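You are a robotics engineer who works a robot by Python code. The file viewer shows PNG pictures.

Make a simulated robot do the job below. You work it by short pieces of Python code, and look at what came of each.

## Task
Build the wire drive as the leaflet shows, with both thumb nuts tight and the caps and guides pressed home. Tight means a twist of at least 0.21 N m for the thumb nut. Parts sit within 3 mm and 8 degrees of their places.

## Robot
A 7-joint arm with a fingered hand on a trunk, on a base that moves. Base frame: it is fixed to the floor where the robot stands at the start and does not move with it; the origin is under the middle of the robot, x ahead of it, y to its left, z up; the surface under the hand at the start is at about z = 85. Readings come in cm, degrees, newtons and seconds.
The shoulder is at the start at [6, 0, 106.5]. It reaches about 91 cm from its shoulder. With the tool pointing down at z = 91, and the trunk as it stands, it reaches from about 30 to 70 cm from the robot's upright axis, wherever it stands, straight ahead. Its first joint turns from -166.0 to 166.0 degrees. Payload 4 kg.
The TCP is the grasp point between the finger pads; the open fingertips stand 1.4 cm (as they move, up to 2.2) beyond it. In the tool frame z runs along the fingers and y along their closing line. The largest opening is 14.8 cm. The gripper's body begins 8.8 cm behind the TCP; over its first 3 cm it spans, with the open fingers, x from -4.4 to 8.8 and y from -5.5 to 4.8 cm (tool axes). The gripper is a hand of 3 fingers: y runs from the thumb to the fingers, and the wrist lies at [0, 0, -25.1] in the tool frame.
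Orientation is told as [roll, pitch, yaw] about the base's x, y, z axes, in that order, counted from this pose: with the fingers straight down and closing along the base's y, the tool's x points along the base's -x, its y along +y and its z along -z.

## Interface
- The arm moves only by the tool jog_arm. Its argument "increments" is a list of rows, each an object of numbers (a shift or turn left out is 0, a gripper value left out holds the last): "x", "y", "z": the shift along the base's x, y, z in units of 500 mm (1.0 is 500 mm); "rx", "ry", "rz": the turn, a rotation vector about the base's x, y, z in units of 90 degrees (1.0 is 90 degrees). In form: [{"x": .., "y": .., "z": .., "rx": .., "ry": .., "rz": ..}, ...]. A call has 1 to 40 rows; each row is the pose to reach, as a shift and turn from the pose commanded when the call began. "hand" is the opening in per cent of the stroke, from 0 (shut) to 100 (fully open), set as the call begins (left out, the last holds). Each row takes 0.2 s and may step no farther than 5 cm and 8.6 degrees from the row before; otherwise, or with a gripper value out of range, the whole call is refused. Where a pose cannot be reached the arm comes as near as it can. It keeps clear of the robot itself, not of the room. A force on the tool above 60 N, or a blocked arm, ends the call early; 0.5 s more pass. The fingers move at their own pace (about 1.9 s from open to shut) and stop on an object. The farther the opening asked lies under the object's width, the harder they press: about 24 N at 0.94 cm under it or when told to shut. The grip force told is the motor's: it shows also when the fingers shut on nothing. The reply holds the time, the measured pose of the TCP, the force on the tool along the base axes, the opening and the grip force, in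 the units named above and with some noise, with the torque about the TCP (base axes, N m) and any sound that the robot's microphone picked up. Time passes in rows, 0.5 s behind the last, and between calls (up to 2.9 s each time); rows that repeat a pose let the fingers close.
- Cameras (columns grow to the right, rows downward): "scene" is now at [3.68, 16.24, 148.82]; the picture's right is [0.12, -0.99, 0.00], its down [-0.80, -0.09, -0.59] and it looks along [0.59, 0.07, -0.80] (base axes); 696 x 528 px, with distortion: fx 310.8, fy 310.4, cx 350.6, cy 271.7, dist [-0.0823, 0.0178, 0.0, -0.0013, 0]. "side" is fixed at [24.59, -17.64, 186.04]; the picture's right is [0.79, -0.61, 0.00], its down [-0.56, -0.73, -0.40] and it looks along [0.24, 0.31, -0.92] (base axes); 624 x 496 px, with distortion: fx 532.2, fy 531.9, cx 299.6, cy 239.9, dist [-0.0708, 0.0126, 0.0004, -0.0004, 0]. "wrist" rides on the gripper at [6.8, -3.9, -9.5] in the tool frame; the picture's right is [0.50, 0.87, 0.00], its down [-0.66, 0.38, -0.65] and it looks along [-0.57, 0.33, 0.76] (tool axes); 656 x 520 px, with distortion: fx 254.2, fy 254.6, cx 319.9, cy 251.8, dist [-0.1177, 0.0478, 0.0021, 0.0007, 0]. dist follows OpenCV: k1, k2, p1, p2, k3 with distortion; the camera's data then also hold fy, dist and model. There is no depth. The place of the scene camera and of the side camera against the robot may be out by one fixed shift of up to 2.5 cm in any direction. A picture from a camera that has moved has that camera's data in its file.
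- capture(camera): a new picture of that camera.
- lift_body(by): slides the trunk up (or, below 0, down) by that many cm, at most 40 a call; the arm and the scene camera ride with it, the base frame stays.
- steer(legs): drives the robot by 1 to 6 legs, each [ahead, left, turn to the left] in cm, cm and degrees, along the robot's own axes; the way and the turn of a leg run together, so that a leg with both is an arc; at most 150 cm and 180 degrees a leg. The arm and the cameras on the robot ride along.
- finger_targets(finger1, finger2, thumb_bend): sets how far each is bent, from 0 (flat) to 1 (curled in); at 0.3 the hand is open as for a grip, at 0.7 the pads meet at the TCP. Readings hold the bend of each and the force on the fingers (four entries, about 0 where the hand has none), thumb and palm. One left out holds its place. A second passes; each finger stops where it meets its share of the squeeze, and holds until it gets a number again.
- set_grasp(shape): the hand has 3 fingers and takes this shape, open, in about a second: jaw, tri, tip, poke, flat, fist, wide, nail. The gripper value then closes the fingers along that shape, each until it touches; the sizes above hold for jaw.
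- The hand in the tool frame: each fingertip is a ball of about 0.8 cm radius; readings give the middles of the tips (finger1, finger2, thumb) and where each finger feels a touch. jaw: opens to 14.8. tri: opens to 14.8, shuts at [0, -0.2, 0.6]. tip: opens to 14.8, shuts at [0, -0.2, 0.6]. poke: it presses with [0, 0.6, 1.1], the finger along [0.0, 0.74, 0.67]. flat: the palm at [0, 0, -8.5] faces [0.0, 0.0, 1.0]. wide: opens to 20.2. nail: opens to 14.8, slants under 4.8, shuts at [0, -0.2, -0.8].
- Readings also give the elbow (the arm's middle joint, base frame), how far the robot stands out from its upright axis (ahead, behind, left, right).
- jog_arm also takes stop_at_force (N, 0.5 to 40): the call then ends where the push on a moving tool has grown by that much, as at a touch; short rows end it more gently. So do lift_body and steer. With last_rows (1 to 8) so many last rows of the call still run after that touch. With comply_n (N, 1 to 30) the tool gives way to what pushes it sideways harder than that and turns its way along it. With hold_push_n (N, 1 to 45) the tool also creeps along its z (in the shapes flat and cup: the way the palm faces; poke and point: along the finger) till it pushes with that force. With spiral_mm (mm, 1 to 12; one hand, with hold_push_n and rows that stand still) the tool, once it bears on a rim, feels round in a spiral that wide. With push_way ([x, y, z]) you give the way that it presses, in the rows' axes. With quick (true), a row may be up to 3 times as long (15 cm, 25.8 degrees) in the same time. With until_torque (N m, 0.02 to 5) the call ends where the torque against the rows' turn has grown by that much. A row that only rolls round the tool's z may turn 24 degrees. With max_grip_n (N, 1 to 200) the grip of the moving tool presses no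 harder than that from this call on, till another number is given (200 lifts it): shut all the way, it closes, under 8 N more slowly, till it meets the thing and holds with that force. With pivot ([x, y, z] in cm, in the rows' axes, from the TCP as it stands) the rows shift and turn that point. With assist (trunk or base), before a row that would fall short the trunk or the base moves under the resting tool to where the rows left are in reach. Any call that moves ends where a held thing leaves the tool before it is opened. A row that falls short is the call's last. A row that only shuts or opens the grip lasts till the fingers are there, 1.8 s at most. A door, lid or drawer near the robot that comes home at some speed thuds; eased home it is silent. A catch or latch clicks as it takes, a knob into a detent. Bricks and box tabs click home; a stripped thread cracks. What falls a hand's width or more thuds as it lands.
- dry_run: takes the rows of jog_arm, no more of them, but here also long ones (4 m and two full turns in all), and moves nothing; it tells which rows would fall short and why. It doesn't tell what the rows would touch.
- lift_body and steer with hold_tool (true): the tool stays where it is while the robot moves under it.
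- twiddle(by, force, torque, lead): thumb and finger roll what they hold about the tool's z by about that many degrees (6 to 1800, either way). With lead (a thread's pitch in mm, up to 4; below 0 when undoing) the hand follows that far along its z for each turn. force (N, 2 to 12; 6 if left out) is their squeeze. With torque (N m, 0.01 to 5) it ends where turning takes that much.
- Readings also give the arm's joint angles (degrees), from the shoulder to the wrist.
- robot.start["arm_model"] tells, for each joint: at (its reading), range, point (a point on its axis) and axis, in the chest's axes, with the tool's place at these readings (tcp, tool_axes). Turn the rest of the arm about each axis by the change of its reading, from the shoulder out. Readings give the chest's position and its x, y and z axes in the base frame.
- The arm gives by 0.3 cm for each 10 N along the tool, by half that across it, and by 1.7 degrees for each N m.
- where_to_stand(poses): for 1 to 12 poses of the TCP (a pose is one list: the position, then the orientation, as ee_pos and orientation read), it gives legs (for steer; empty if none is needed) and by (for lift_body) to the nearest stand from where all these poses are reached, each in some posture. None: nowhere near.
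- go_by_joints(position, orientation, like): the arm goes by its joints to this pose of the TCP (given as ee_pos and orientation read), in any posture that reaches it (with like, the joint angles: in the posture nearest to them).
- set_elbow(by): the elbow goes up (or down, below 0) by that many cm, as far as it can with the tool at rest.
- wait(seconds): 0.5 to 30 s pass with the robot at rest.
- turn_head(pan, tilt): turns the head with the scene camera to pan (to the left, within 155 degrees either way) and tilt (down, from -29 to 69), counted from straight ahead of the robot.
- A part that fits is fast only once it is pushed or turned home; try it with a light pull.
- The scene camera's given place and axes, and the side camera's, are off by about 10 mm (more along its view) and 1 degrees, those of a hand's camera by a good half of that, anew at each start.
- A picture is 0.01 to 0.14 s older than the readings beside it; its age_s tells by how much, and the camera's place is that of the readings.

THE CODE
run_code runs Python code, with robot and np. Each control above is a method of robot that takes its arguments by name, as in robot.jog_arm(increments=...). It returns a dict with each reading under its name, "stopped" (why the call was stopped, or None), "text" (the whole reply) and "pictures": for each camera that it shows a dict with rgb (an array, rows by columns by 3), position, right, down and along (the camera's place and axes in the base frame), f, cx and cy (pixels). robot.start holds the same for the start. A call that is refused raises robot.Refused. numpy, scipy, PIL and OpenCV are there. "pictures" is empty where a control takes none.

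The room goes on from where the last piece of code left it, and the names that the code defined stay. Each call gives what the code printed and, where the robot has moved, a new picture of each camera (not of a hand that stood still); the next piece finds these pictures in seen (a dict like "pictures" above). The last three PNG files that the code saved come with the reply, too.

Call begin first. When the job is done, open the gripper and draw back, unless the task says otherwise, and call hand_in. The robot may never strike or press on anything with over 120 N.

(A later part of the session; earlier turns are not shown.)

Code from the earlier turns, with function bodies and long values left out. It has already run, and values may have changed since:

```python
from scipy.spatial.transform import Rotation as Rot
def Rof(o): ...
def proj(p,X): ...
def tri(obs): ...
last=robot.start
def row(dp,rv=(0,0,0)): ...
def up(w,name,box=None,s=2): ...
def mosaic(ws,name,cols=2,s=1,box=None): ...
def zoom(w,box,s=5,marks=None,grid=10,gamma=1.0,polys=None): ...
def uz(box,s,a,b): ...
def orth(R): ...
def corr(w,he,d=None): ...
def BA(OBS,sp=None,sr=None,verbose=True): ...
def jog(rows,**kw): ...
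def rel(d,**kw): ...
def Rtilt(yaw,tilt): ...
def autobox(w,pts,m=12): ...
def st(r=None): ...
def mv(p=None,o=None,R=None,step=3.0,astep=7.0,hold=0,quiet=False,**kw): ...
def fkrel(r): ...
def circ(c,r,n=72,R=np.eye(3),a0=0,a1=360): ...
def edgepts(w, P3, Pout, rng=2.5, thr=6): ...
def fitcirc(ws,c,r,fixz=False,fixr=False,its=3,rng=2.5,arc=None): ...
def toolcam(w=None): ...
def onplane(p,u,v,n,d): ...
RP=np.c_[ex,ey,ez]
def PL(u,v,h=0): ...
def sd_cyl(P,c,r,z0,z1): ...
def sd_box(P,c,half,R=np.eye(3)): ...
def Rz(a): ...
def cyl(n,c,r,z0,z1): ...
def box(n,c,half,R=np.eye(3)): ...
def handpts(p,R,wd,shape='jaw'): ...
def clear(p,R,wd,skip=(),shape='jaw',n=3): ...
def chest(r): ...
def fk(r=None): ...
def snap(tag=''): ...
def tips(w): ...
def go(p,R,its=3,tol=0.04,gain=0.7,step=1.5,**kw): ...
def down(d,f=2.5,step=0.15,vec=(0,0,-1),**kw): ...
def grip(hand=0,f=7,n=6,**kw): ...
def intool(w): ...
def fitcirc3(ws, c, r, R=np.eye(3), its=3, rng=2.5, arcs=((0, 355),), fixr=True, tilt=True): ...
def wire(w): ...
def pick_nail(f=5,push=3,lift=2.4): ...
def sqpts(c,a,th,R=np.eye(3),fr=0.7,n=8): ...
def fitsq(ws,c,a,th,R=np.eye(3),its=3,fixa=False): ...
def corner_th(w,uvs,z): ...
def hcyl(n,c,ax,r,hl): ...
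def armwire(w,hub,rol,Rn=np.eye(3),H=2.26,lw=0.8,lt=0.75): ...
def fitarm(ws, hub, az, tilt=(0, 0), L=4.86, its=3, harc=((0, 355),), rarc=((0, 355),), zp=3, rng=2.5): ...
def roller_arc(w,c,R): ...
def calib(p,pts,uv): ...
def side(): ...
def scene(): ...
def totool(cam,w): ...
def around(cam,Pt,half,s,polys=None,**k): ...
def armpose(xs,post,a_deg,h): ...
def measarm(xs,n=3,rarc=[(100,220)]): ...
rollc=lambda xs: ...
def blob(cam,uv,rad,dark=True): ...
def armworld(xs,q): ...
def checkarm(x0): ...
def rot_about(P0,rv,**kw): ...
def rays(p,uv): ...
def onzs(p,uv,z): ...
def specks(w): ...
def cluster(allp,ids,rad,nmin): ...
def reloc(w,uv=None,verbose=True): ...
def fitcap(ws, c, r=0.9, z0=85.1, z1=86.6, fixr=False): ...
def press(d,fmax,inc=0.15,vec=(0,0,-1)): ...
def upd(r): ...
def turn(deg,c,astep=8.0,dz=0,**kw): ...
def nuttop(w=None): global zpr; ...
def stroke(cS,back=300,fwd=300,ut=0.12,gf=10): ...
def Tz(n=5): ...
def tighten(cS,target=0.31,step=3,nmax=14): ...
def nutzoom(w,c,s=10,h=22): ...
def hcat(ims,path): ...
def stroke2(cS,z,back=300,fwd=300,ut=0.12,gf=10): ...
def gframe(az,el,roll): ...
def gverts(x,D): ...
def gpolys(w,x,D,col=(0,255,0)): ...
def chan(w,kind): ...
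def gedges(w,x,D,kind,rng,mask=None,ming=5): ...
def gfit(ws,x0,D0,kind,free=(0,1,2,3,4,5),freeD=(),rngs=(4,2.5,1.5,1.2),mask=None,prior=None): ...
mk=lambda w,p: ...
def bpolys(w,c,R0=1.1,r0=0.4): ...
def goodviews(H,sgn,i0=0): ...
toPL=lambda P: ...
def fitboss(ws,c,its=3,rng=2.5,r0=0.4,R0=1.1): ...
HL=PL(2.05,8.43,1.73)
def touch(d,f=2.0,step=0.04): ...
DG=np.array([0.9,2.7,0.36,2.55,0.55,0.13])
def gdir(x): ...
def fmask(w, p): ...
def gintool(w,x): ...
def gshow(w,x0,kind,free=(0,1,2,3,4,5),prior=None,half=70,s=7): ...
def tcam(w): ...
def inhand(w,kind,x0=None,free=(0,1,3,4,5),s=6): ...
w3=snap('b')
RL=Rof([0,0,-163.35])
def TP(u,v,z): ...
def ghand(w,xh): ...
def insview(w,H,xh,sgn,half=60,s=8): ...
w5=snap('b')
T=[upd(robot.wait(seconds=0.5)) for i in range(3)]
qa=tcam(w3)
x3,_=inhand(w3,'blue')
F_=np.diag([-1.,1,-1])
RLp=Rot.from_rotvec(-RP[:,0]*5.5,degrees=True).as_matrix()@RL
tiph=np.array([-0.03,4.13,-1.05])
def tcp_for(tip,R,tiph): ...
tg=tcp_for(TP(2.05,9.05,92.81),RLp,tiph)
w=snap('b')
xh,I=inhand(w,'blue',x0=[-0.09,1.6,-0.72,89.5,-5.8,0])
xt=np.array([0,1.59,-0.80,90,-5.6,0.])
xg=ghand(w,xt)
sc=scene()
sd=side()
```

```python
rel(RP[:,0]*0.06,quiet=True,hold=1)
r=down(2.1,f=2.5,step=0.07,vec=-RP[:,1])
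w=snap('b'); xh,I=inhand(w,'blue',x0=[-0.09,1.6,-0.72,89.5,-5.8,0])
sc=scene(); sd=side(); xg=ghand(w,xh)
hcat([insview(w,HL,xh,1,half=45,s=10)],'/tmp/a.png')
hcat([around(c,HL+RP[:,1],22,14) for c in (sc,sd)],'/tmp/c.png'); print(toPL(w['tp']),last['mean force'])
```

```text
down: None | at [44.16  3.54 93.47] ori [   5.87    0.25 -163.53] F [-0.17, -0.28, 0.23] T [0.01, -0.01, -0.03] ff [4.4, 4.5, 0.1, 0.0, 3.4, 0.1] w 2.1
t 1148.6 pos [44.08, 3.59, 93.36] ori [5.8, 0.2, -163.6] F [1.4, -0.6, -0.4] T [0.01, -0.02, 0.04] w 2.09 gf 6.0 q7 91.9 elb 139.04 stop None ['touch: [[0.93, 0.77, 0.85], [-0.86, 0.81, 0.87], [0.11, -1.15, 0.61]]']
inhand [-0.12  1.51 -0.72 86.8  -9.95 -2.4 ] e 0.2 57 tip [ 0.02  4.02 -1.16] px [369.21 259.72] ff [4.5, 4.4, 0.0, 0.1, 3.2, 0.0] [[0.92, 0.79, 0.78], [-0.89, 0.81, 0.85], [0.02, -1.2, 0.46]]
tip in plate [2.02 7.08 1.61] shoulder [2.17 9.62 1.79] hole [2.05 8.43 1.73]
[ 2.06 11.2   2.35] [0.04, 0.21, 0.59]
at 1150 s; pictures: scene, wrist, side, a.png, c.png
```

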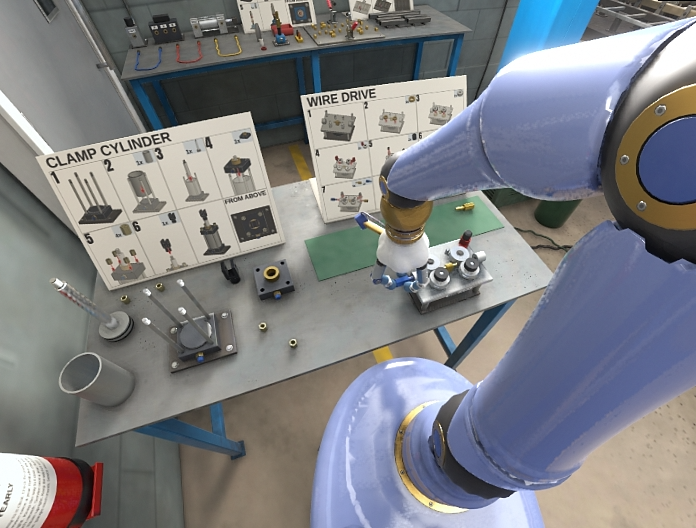

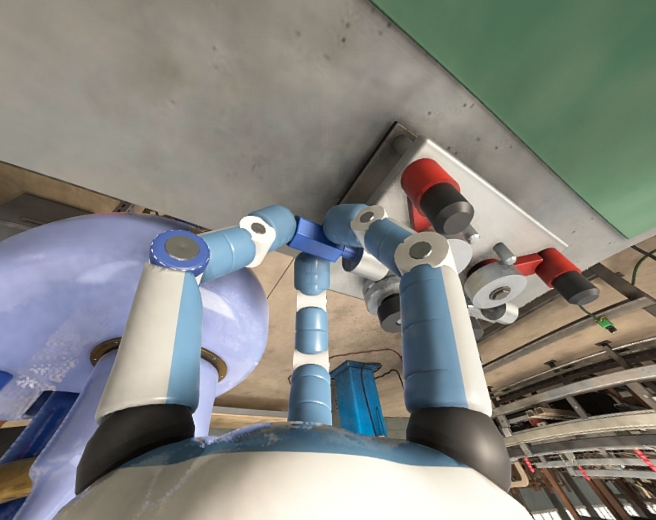

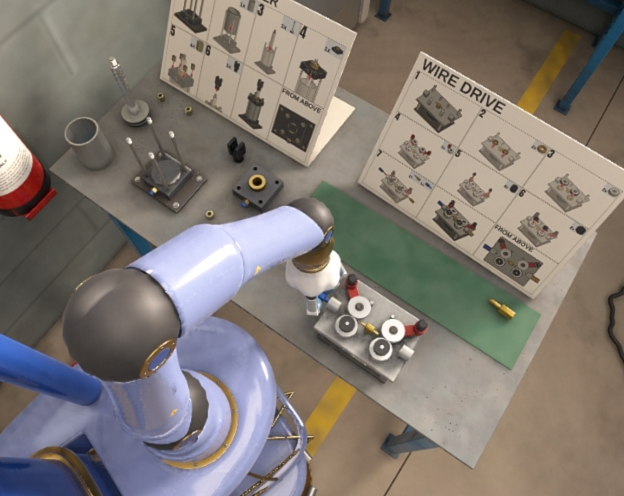

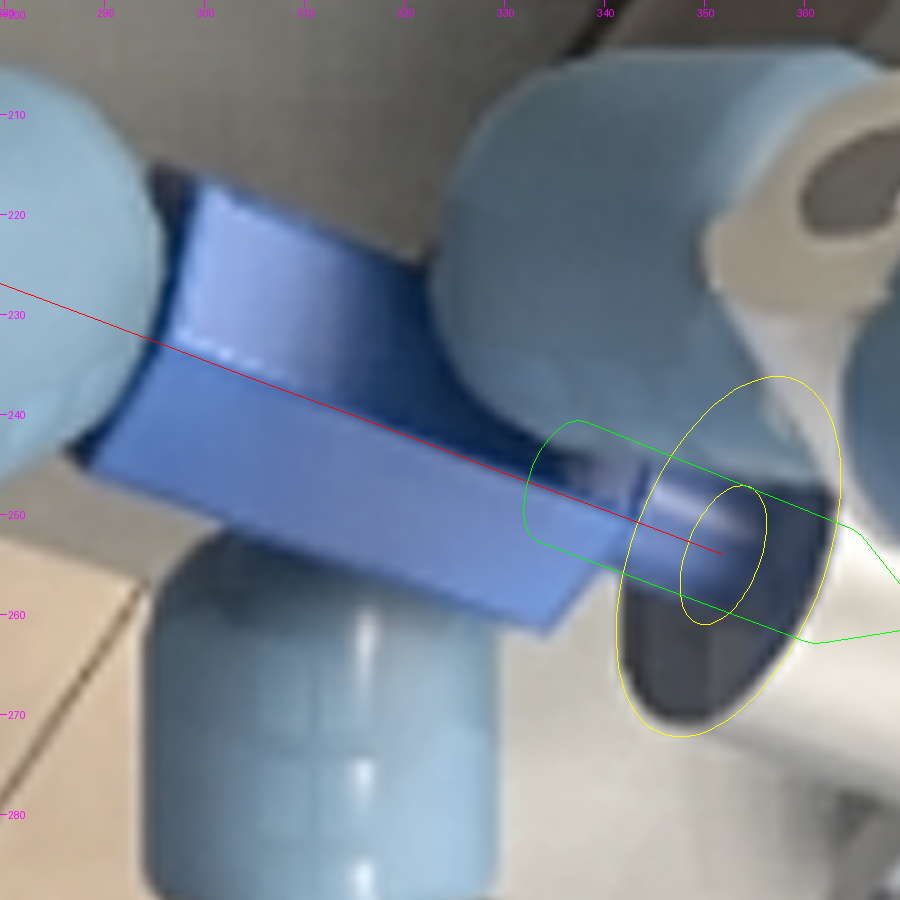

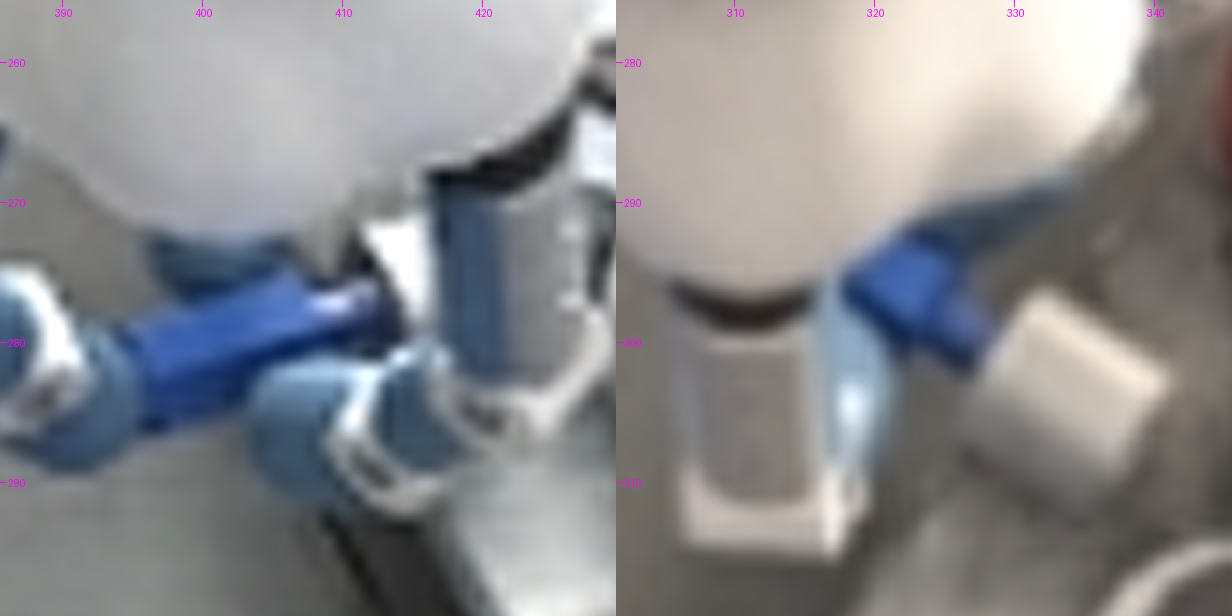

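```python
r=down(0.55,f=2.5,step=0.05,vec=-RP[:,1])
w=snap('b'); print(toPL(w['tp']),last['mean force'],last['touch'],last['finger forces'])
sc=scene(); sd=side()
hcat([zoom(w,(270,150,490,300),5)],'/tmp/a.png')
hcat([around(c,HL+RP[:,1]*0,35,9) for c in (sc,sd)],'/tmp/c.png')
```

```text
down: None | at [44.33  2.99 93.46] ori [   5.85    0.14 -163.54] F [0.1, 0.0, 0.44] T [0.0, -0.02, 0.03] ff [4.4, 4.3, 0.0, 0.1, 3.1, 0.0] w 2.1
t 1152.3 pos [44.27, 2.99, 93.52] ori [6.0, 0.2, -163.6] F [-0.3, -0.6, 0.8] T [-0.01, 0.0, 0.01] w 2.1 gf 5.9 q7 90.9 elb 139.16 stop None ['touch: [[0.89, 0.84, 0.78], [-0.89, 0.78, 0.85], [0.03, -1.05, 0.44]]']
[ 2.07 10.62  2.34] [-0.31, 0.31, 0.5] [[0.91, 0.81, 0.84], [-0.88, 0.81, 0.87], [-0.06, -1.16, 0.5]] [4.6, 4.4, 0.1, 0.0, 3.1, 0.0]
at 1153 s; pictures: scene, wrist, side, a.png, c.png
```

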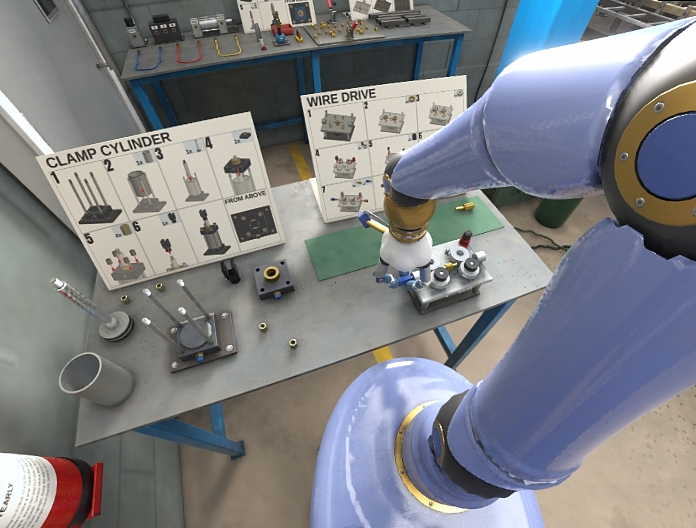

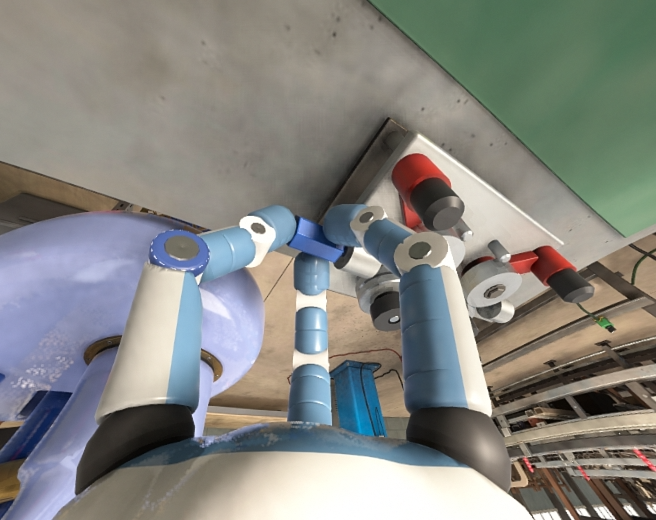

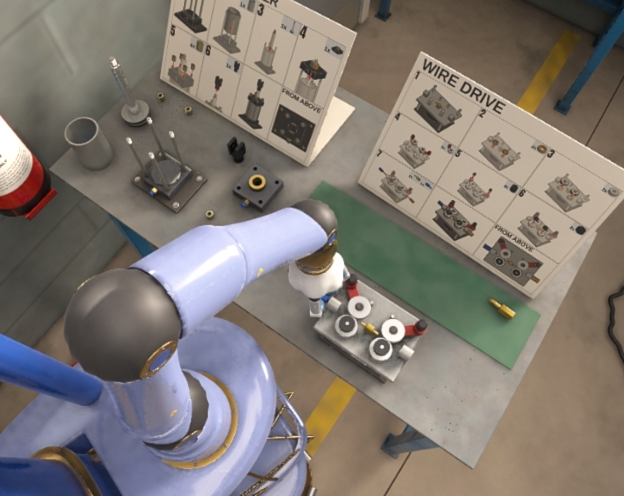

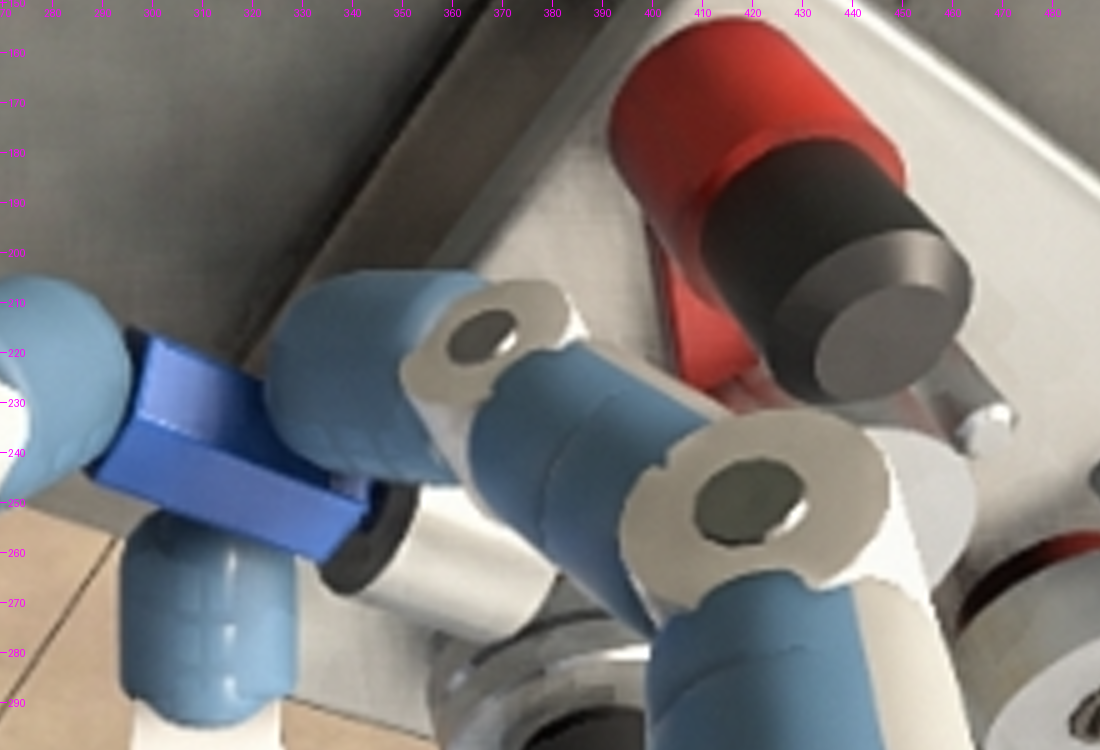

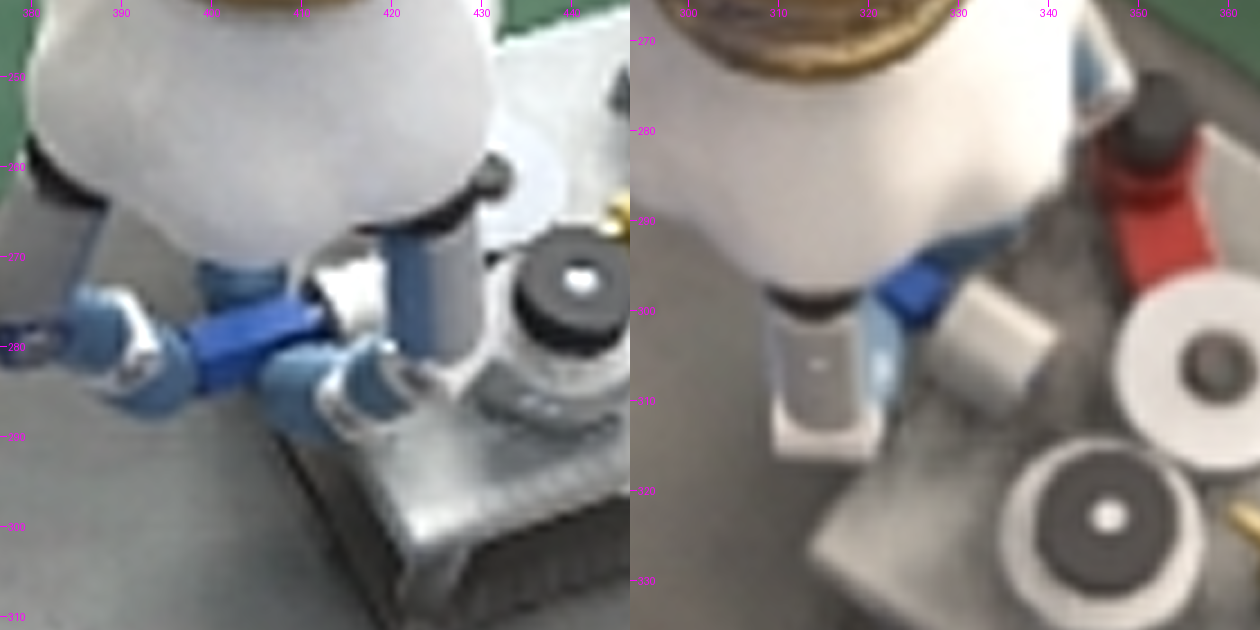

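```python
r=down(0.7,f=2.5,step=0.04,vec=-RP[:,1])
w=snap('b'); print(toPL(w['tp']),last['mean force'],last['touch'],last['finger forces'])
sc=scene(); sd=side()
hcat([zoom(w,(270,150,490,300),5)],'/tmp/a.png')
hcat([around(c,HL+RP[:,1]*0,35,9) for c in (sc,sd)],'/tmp/c.png')
```

```text
>>> t 1156.6 heard: snap
down: stopped in row 14: the force on the tool changed by as much as was asked; the commanded pose now lies on the row's line, as far along as the tool got | at [44.45  2.57 93.5 ] ori [   5.88    0.16 -163.54] F [-0.55, -0.09, 1.01] T [-0.01, 0.01, 0.05] ff [5.0, 4.7, 0.1, 0.0, 3.5, 0.1] w 2.05
t 1156.6 pos [44.52, 2.6, 93.48] ori [6.0, 0.1, -163.6] F [-0.6, 0.1, 1.1] T [-0.01, -0.01, 0.04] w 2.09 gf 5.7 q7 90.1 elb 139.29 stop stopped in row 14: the force on the tool changed by as much as was asked; the commanded pose now lies on the row's line, as far along as the tool got ['touch: [[0.83, 0.74, 0.77], [-0.89, 0.81, 0.93], [-0.04, -1.02, 0.6]]', 'heard: snap', "stopped in row 14: the force on the tool changed by as much as was asked; the commanded pose now lies on the row's line, as far along as the tool got"]
[ 2.07 10.19  2.38] [-0.53, 0.14, 1.13] [[0.91, 0.79, 0.77], [-0.92, 0.83, 0.91], [0.01, -1.15, 0.7]] [5.0, 4.7, 0.1, 0.1, 3.5, 0.0]
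at 1158 s; pictures: scene, wrist, side, a.png, c.png
```

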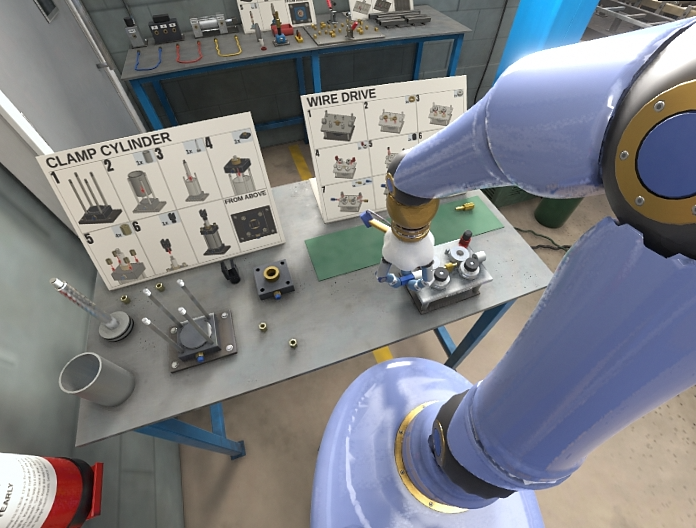

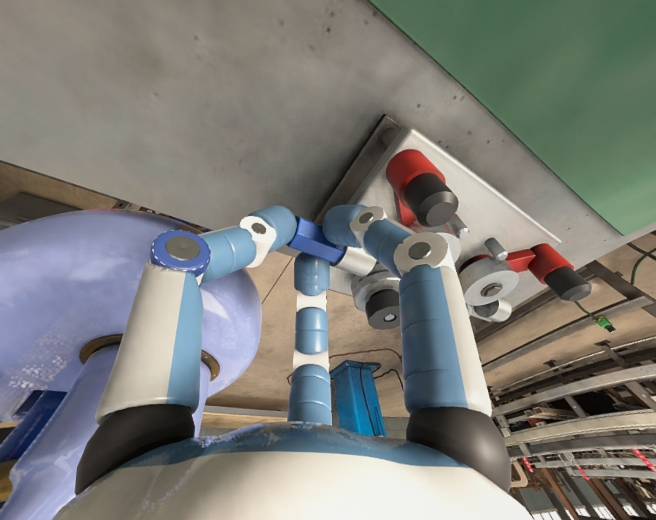

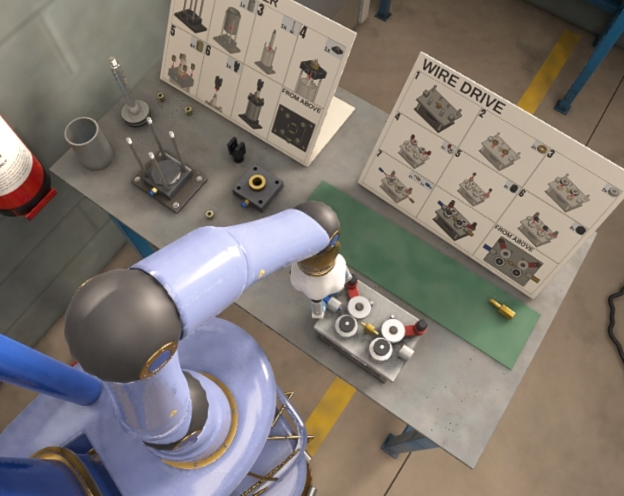

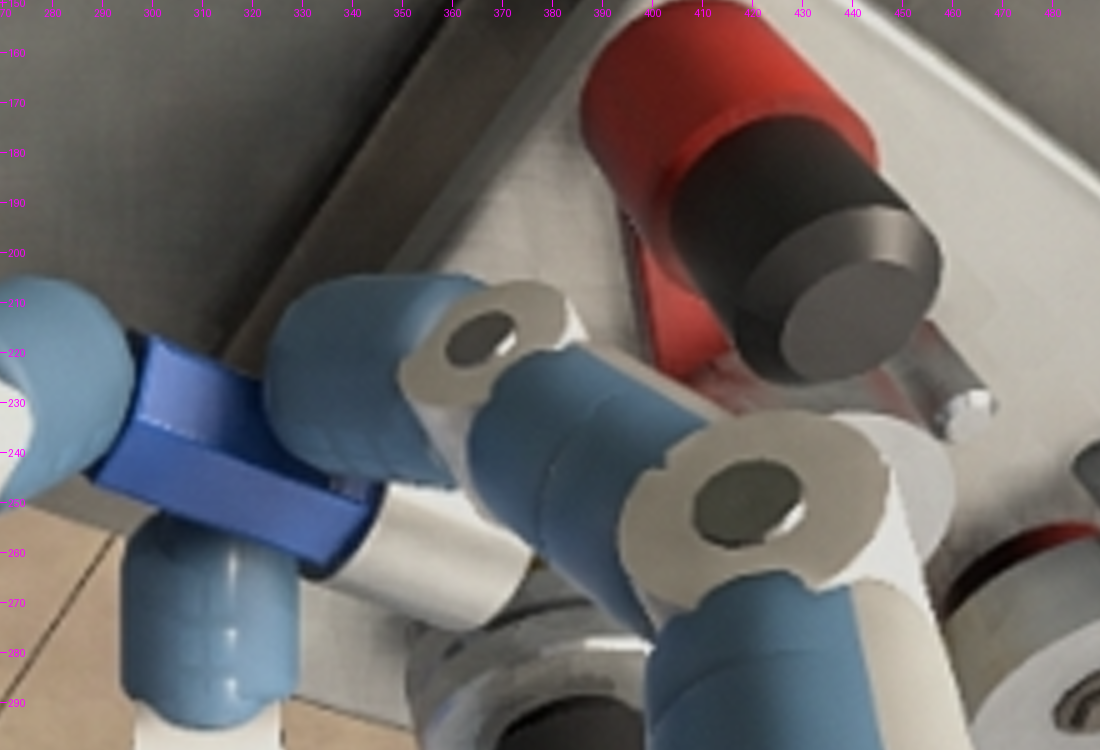

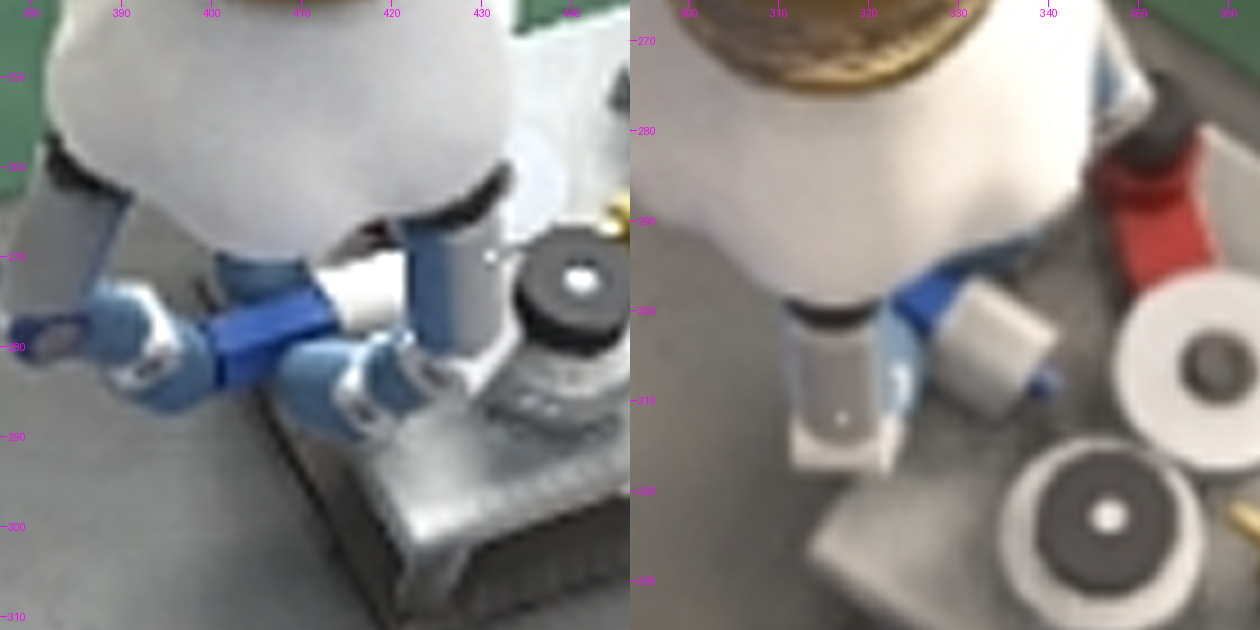

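```python
def hpush(vec,fmax,inc=0.05,dmax=0.8,n=3):
    vec=np.array(vec,float); tot=0
    while tot<dmax:
        r=jog([row(vec*inc)]*n); tot+=inc; F=-np.array(r['mean force'])@vec
        print(round(tot,2),toPL(fk()[0]),'F',round(F,1),np.array(r['mean force'])@RP,'ff',r['finger forces'],r['stopped'] or '')
        if F>fmax or r['stopped']: break
    return tot
t=hpush(-RP[:,1],7)
wa=snap('b')
rel(RP[:,1]*t,step=0.1,quiet=True,hold=1)
t2=hpush(RP[:,1],2.5,inc=0.04,dmax=0.3)
wb=snap('b')
rel(-RP[:,1]*t2,step=0.1,quiet=True,hold=1)
hcat([around(a,HL,35,9,polys=[(p,(255,255,0)) for p in bpolys(a,HL,1.09,.42)][:1]) for a in (wa,wb)],'/tmp/a.png')
```

```text
0.05 [ 2.07 10.19  2.38] F 0.0 [-0.93  0.05  1.45] ff [5.1, 4.7, 0.0, 0.0, 3.6, 0.1] 
0.1 [ 1.98 10.12  2.38] F 2.0 [0.41 1.97 0.43] ff [5.1, 3.9, 0.1, 0.0, 4.1, 0.0] 
0.15 [ 2.08 10.1   2.42] F 3.0 [-0.7   3.02  0.39] ff [4.5, 4.2, 0.0, 0.0, 4.6, 0.1] 
0.2 [ 2.05 10.08  2.42] F 2.8 [0.93 2.79 0.21] ff [4.8, 3.6, 0.0, 0.0, 4.7, 0.1] 
0.25 [ 2.01 10.04  2.38] F 4.6 [1.57 4.63 3.11] ff [5.4, 3.8, 0.1, 0.0, 5.5, 0.1] 
0.3 [2.09 9.97 2.42] F 5.1 [-0.09  5.14  1.05] ff [4.5, 3.5, 0.1, 0.0, 5.8, 0.1] 
0.35 [2.02 9.95 2.43] F 5.8 [1.22 5.82 0.83] ff [4.6, 3.1, 0.0, 0.1, 5.7, 0.0] 
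0.4 [1.98 9.93 2.38] F 5.6 [1.53 5.61 2.55] ff [5.5, 3.7, 0.0, 0.0, 5.9, 0.0] 
0.45 [2.08 9.92 2.42] F 6.1 [0.01 6.11 1.3 ] ff [4.6, 3.6, 0.1, 0.0, 6.1, 0.0] 
0.5 [2.08 9.92 2.42] F 6.3 [0.12 6.3  0.69] ff [4.7, 3.5, 0.0, 0.1, 6.1, 0.0] 
0.55 [2.1  9.84 2.42] F 7.8 [0.07 7.8  2.67] ff [4.9, 3.9, 0.0, 0.1, 7.4, 0.1] 
0.04 [ 2.05 10.19  2.39] F -1.0 [1.19 0.98 2.9 ] ff [5.4, 4.9, 0.1, 0.0, 3.9, 0.0] 
0.08 [ 2.   10.24  2.4 ] F -0.3 [1.89 0.32 3.96] ff [5.9, 4.7, 0.1, 0.0, 3.7, 0.0] 
0.12 [ 2.   10.24  2.39] F -0.6 [2.14 0.57 3.66] ff [5.9, 4.7, 0.1, 0.0, 3.5, 0.0] 
0.16 [ 2.02 10.32  2.39] F 1.2 [ 1.82 -1.21  3.46] ff [6.1, 4.9, 0.0, 0.0, 3.0, 0.0] 
0.2 [ 2.02 10.32  2.39] F 1.1 [ 1.97 -1.07  3.43] ff [6.1, 5.0, 0.0, 0.0, 2.9, 0.1] 
0.24 [ 2.07 10.34  2.34] F 1.9 [ 0.6  -1.89  3.51] ff [5.6, 5.3, 0.0, 0.1, 2.9, 0.1] 
0.28 [ 1.97 10.38  2.34] F 2.4 [ 1.1  -2.41  1.  ] ff [5.3, 4.2, 0.0, 0.0, 2.3, 0.1] 
0.32 [ 1.97 10.38  2.34] F 2.8 [ 1.52 -2.78  1.93] ff [5.1, 4.0, 0.0, 0.0, 2.1, 0.0]
at 1175 s; pictures: scene, wrist, side, a.png
```

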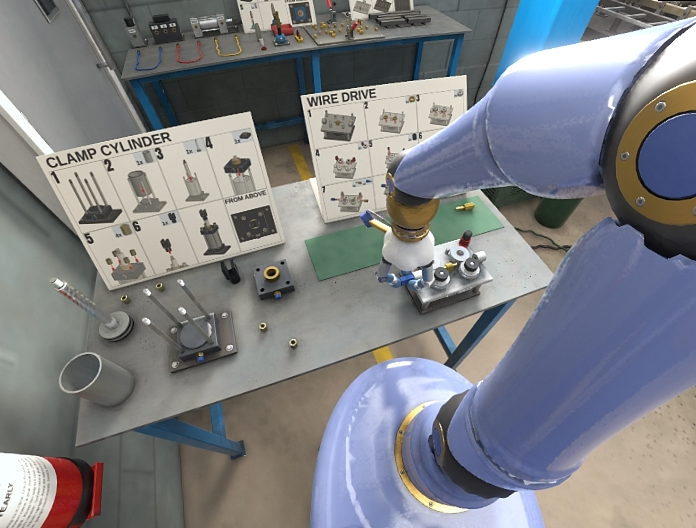

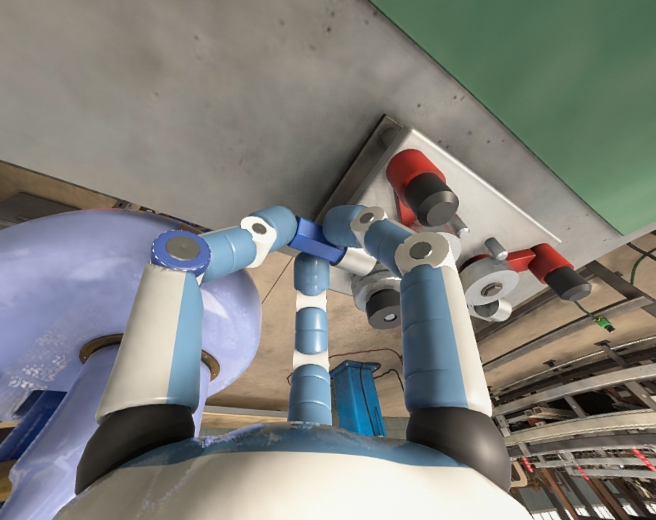

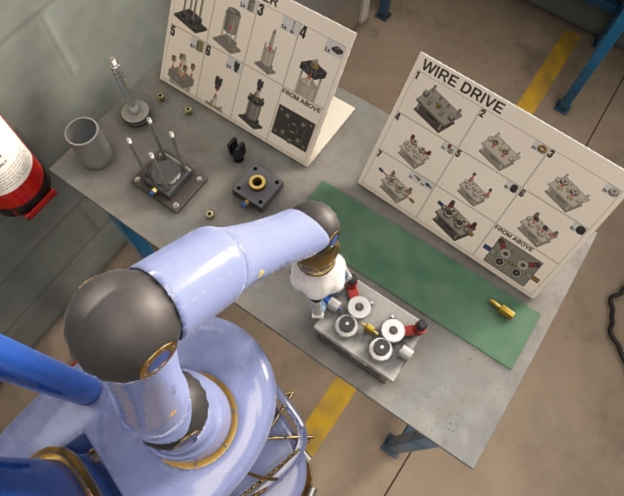

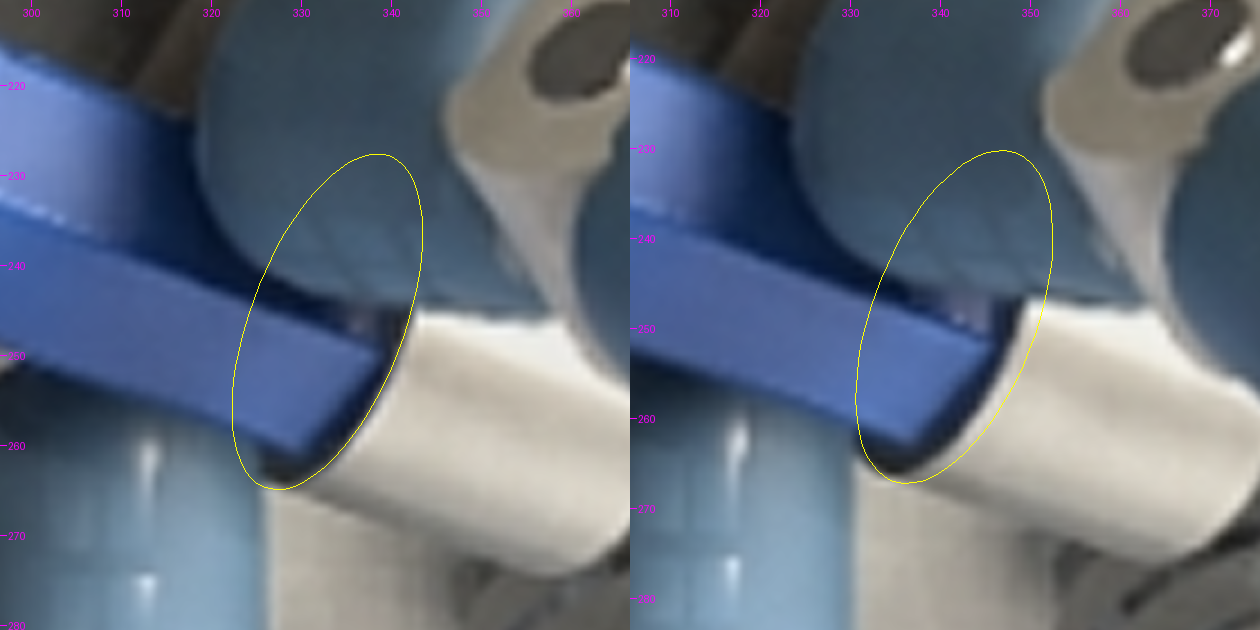

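```python
jog([row([0,0,0])]*4,hand=19); st(); print(last['finger forces'])
r=down(1.0,f=2.0,step=0.1,vec=RP[:,1])
jog([row([0,0,0])]*3,hand=23); st()
r=down(3.2,f=2.0,step=0.3,vec=RP[:,1])
w=snap('b')
xi=np.array([*HL,-73.35,0,0])
x,_,e,n_=gfit([w],xi,DG,'blue',free=(0,1,2),mask=fmask); print(toPL(x[:3]),x,e,n_)
hcat([around(w,HL+RP[:,1]*1.2,45,9,polys=gpolys(w,xi,DG))],'/tmp/a.png')
sc=scene(); sd=side()
hcat([around(c,HL+RP[:,1]*0,30,10) for c in (sc,sd)],'/tmp/c.png')
```

```text
t 1176.5 pos [44.45, 2.58, 93.57] ori [5.7, 0.1, -163.7] F [0.7, 0.4, 0.7] T [-0.01, 0.01, 0.03] w 2.7 gf 0.0 q7 90.0 elb 138.94 stop None ['mean force: [0.19, 0.54, 0.7]']
[0.0, 0.1, 0.0, 0.1, 0.0, 0.0]
down: None | at [44.02  3.43 93.44] ori [   5.82    0.13 -163.6 ] F [-0.08, 0.07, -0.29] T [0.02, 0.03, 0.01] ff [0.0, 0.0, 0.1, 0.0, 0.0, 0.0] w 2.89
t 1178.8 pos [44.1, 3.52, 93.47] ori [5.7, 0.1, -163.7] F [0.8, -0.1, 0.4] T [0.01, -0.01, -0.01] w 2.89 gf 0.0 q7 91.8 elb 139.29 stop None []
t 1180.3 pos [44.11, 3.51, 93.47] ori [5.7, 0.1, -163.7] F [-0.2, 0.5, 0.3] T [0.03, -0.03, -0.01] w 3.5 gf 0.1 q7 91.8 elb 139.29 stop None ['mean force: [-0.03, 0.07, 0.21]']
down: None | at [43.19  6.63 93.41] ori [   5.82    0.21 -163.55] F [-0.07, 0.43, 0.12] T [0.02, 0.01, 0.0] ff [0.0, 0.0, 0.1, 0.0, 0.0, 0.0] w 3.5
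t 1182.9 pos [43.16, 6.63, 93.35] ori [5.9, 0.3, -163.5] F [-0.1, 0.0, -0.3] T [-0.02, 0.0, 0.03] w 3.5 gf 0.1 q7 98.3 elb 139.5 stop None []
[2.27 8.8  1.99] [ 45.04   1.31  93.11 -73.35   0.     0.  ] 0.17830938229707222 74
at 1184 s; pictures: scene, wrist, side, a.png, c.png
```

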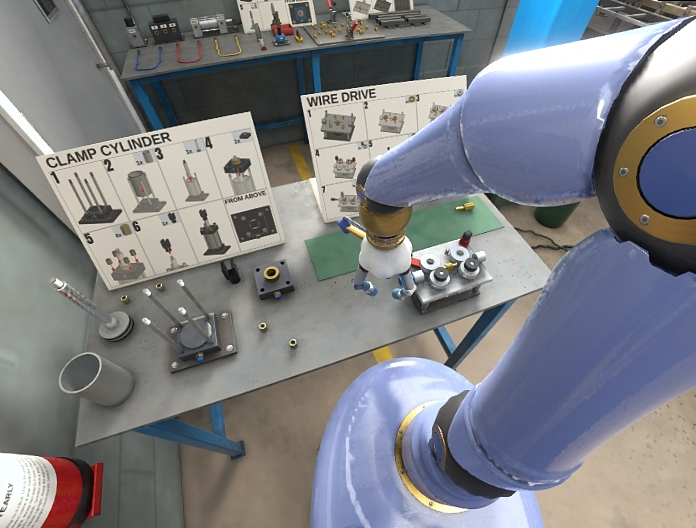

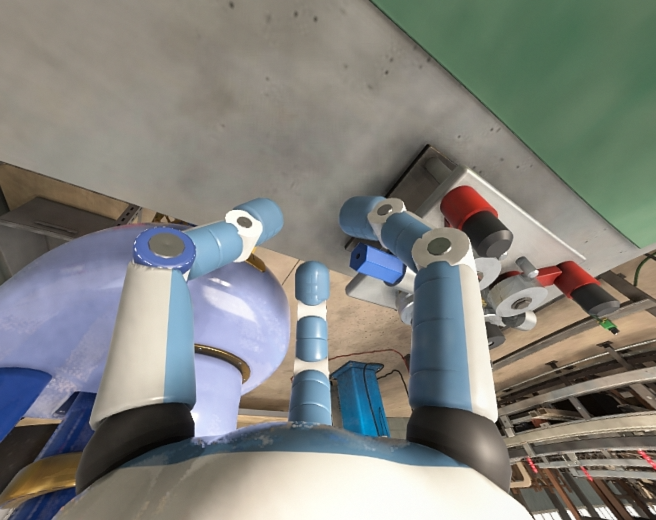

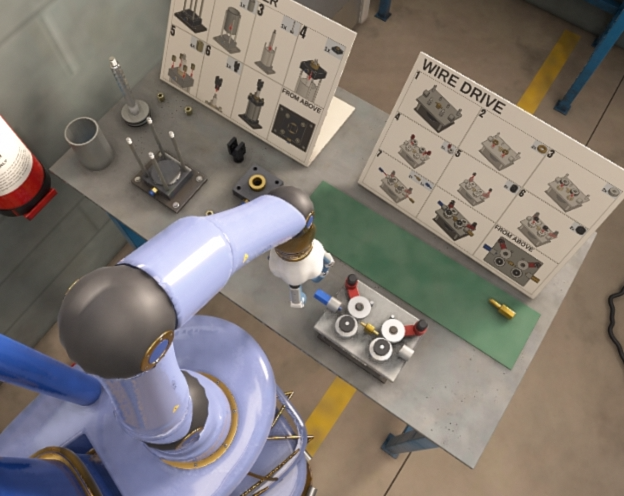

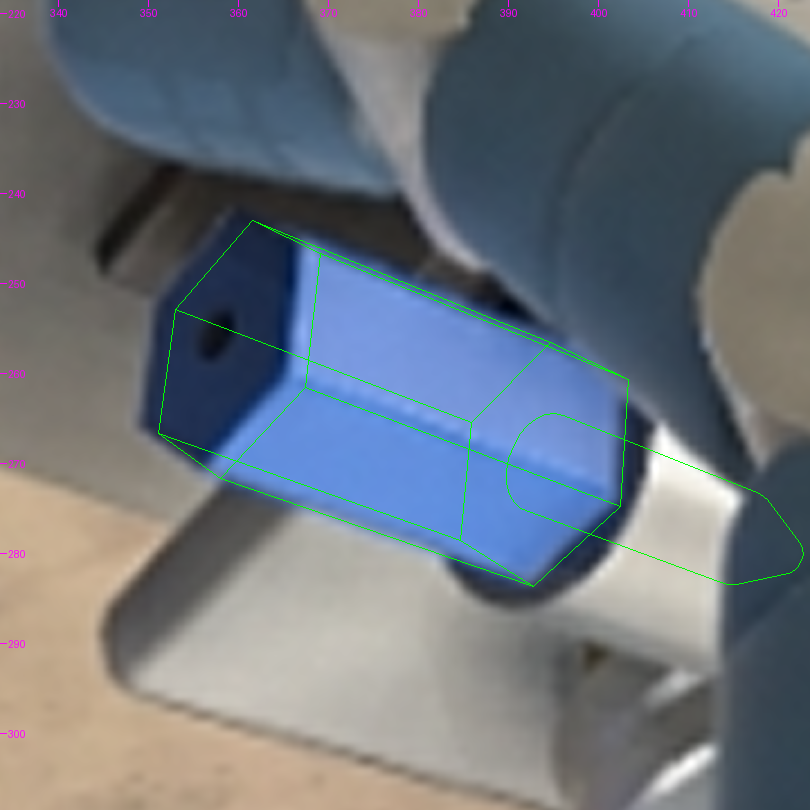

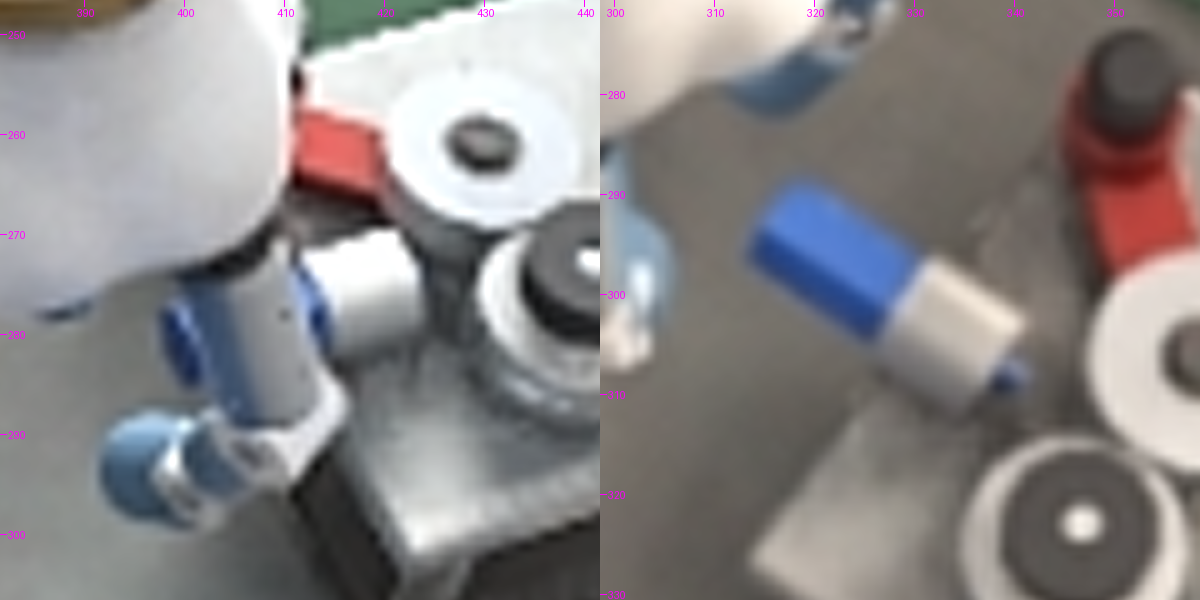

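```python
hcyl('gL',PL(2.05,9.83,1.72),RP[:,1],0.9,1.4)
go(TP(2.05,14.2,93.44),RL,its=1,step=0.5)
grip(0,10,n=6)
go(TP(2.05,13.1,93.44),RL,its=2,step=0.3)
r=down(1.2,f=2.5,step=0.06,vec=-RP[:,1]); print(toPL(fk()[0]))
t=hpush(-RP[:,1],15,inc=0.1,dmax=1.2)
wa=snap('b')
rel(RP[:,1]*(t+1.5),step=0.3,quiet=True,hold=1)
rel([0,0,6],step=1,quiet=True)
w=snap('b')
hcat([around(wa,HL,60,5,polys=wire(wa)),around(w,HL,60,5,polys=wire(w))],'/tmp/a.png')
```

```text
go: 1 at [43.17  6.34 93.36] err [-0.12 -0.08 -0.08] ori [  -0.07   -0.03 -163.57] F [0.17, -0.17, 0.04] w 3.5 q7 86.5 None
t 1188.5 pos [43.13, 6.38, 93.4] ori [-0.1, 0.1, -163.6] F [0.2, -0.8, -0.4] T [-0.04, 0.0, 0.03] w 0.0 gf 9.7 q7 86.5 elb 139.45 stop None ['mean force: [0.04, -0.05, 0.0]']
ff [0.0, 0.0, 0.1, 0.0, 0.0, 0.0] tips [[0.53, 0.33, 0.52], [-0.72, 0.36, 0.59], [-0.03, -0.73, 0.63]] bend [0.7, 0.7, 0.7]
go: 2 at [43.6   5.26 93.38] err [-0.   -0.1  -0.06] ori [  -0.1    -0.03 -163.67] F [0.01, -0.09, 0.0] w 0.0 q7 84.4 None
down: stopped in row 13: the force on the tool changed by as much as was asked; the commanded pose now lies on the row's line, as far along as the tool got | at [43.88  4.77 93.4 ] ori [  -0.1     0.08 -163.47] F [-0.19, 2.25, 0.41] T [-0.01, 0.02, -0.02] ff [0.0, 0.1, 0.0, 0.1, 0.0, 0.1] w 0.0
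t 1195.2 pos [43.83, 4.75, 93.41] ori [-0.1, 0.1, -163.6] F [0.2, 2.6, 0.5] T [0.04, -0.02, 0.0] w 0.0 gf 10.2 q7 83.2 elb 139.1 stop stopped in row 13: the force on the tool changed by as much as was asked; the commanded pose now lies on the row's line, as far along as the tool got ["stopped in row 13: the force on the tool changed by as much as was asked; the commanded pose now lies on the row's line, as far along as the tool got"]
[ 2.15 12.46  2.28]
0.1 [ 2.08 12.36  2.29] F 2.8 [0.61 2.79 0.56] ff [0.0, 0.1, 0.1, 0.0, 0.0, 0.1] 
0.2 [ 2.12 12.25  2.29] F 4.6 [-0.    4.63  0.27] ff [0.0, 0.1, 0.0, 0.0, 0.0, 0.0] 
0.3 [ 2.05 12.21  2.23] F 6.2 [-0.26  6.19  0.83] ff [0.0, 0.0, 0.0, 0.0, 0.0, 0.0] 
0.4 [ 2.11 12.22  2.32] F 6.4 [-0.71  6.36 -0.53] ff [0.0, 0.1, 0.0, 0.0, 0.0, 0.1] 
0.5 [ 2.1  12.15  2.31] F 8.3 [-0.2   8.31 -2.42] ff [0.1, 0.0, 0.0, 0.0, 0.0, 0.0] 
0.6 [ 2.13 12.03  2.32] F 9.2 [ 0.24  9.2  -0.33] ff [0.0, 0.0, 0.0, 0.1, 0.0, 0.0] 
0.7 [ 2.03 11.94  2.28] F 11.8 [ 0.44 11.85  0.49] ff [0.0, 0.0, 0.0, 0.1, 0.1, 0.1] 
0.8 [ 2.09 11.93  2.28] F 13.1 [-0.26 13.12  0.78] ff [0.1, 0.1, 0.0, 0.0, 0.1, 0.0] 
0.9 [ 2.11 11.8   2.32] F 15.6 [-0.13 15.56 -1.33] ff [0.0, 0.1, 0.0, 0.1, 0.0, 0.0]
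at 1207 s; pictures: scene, wrist, side, a.png
```

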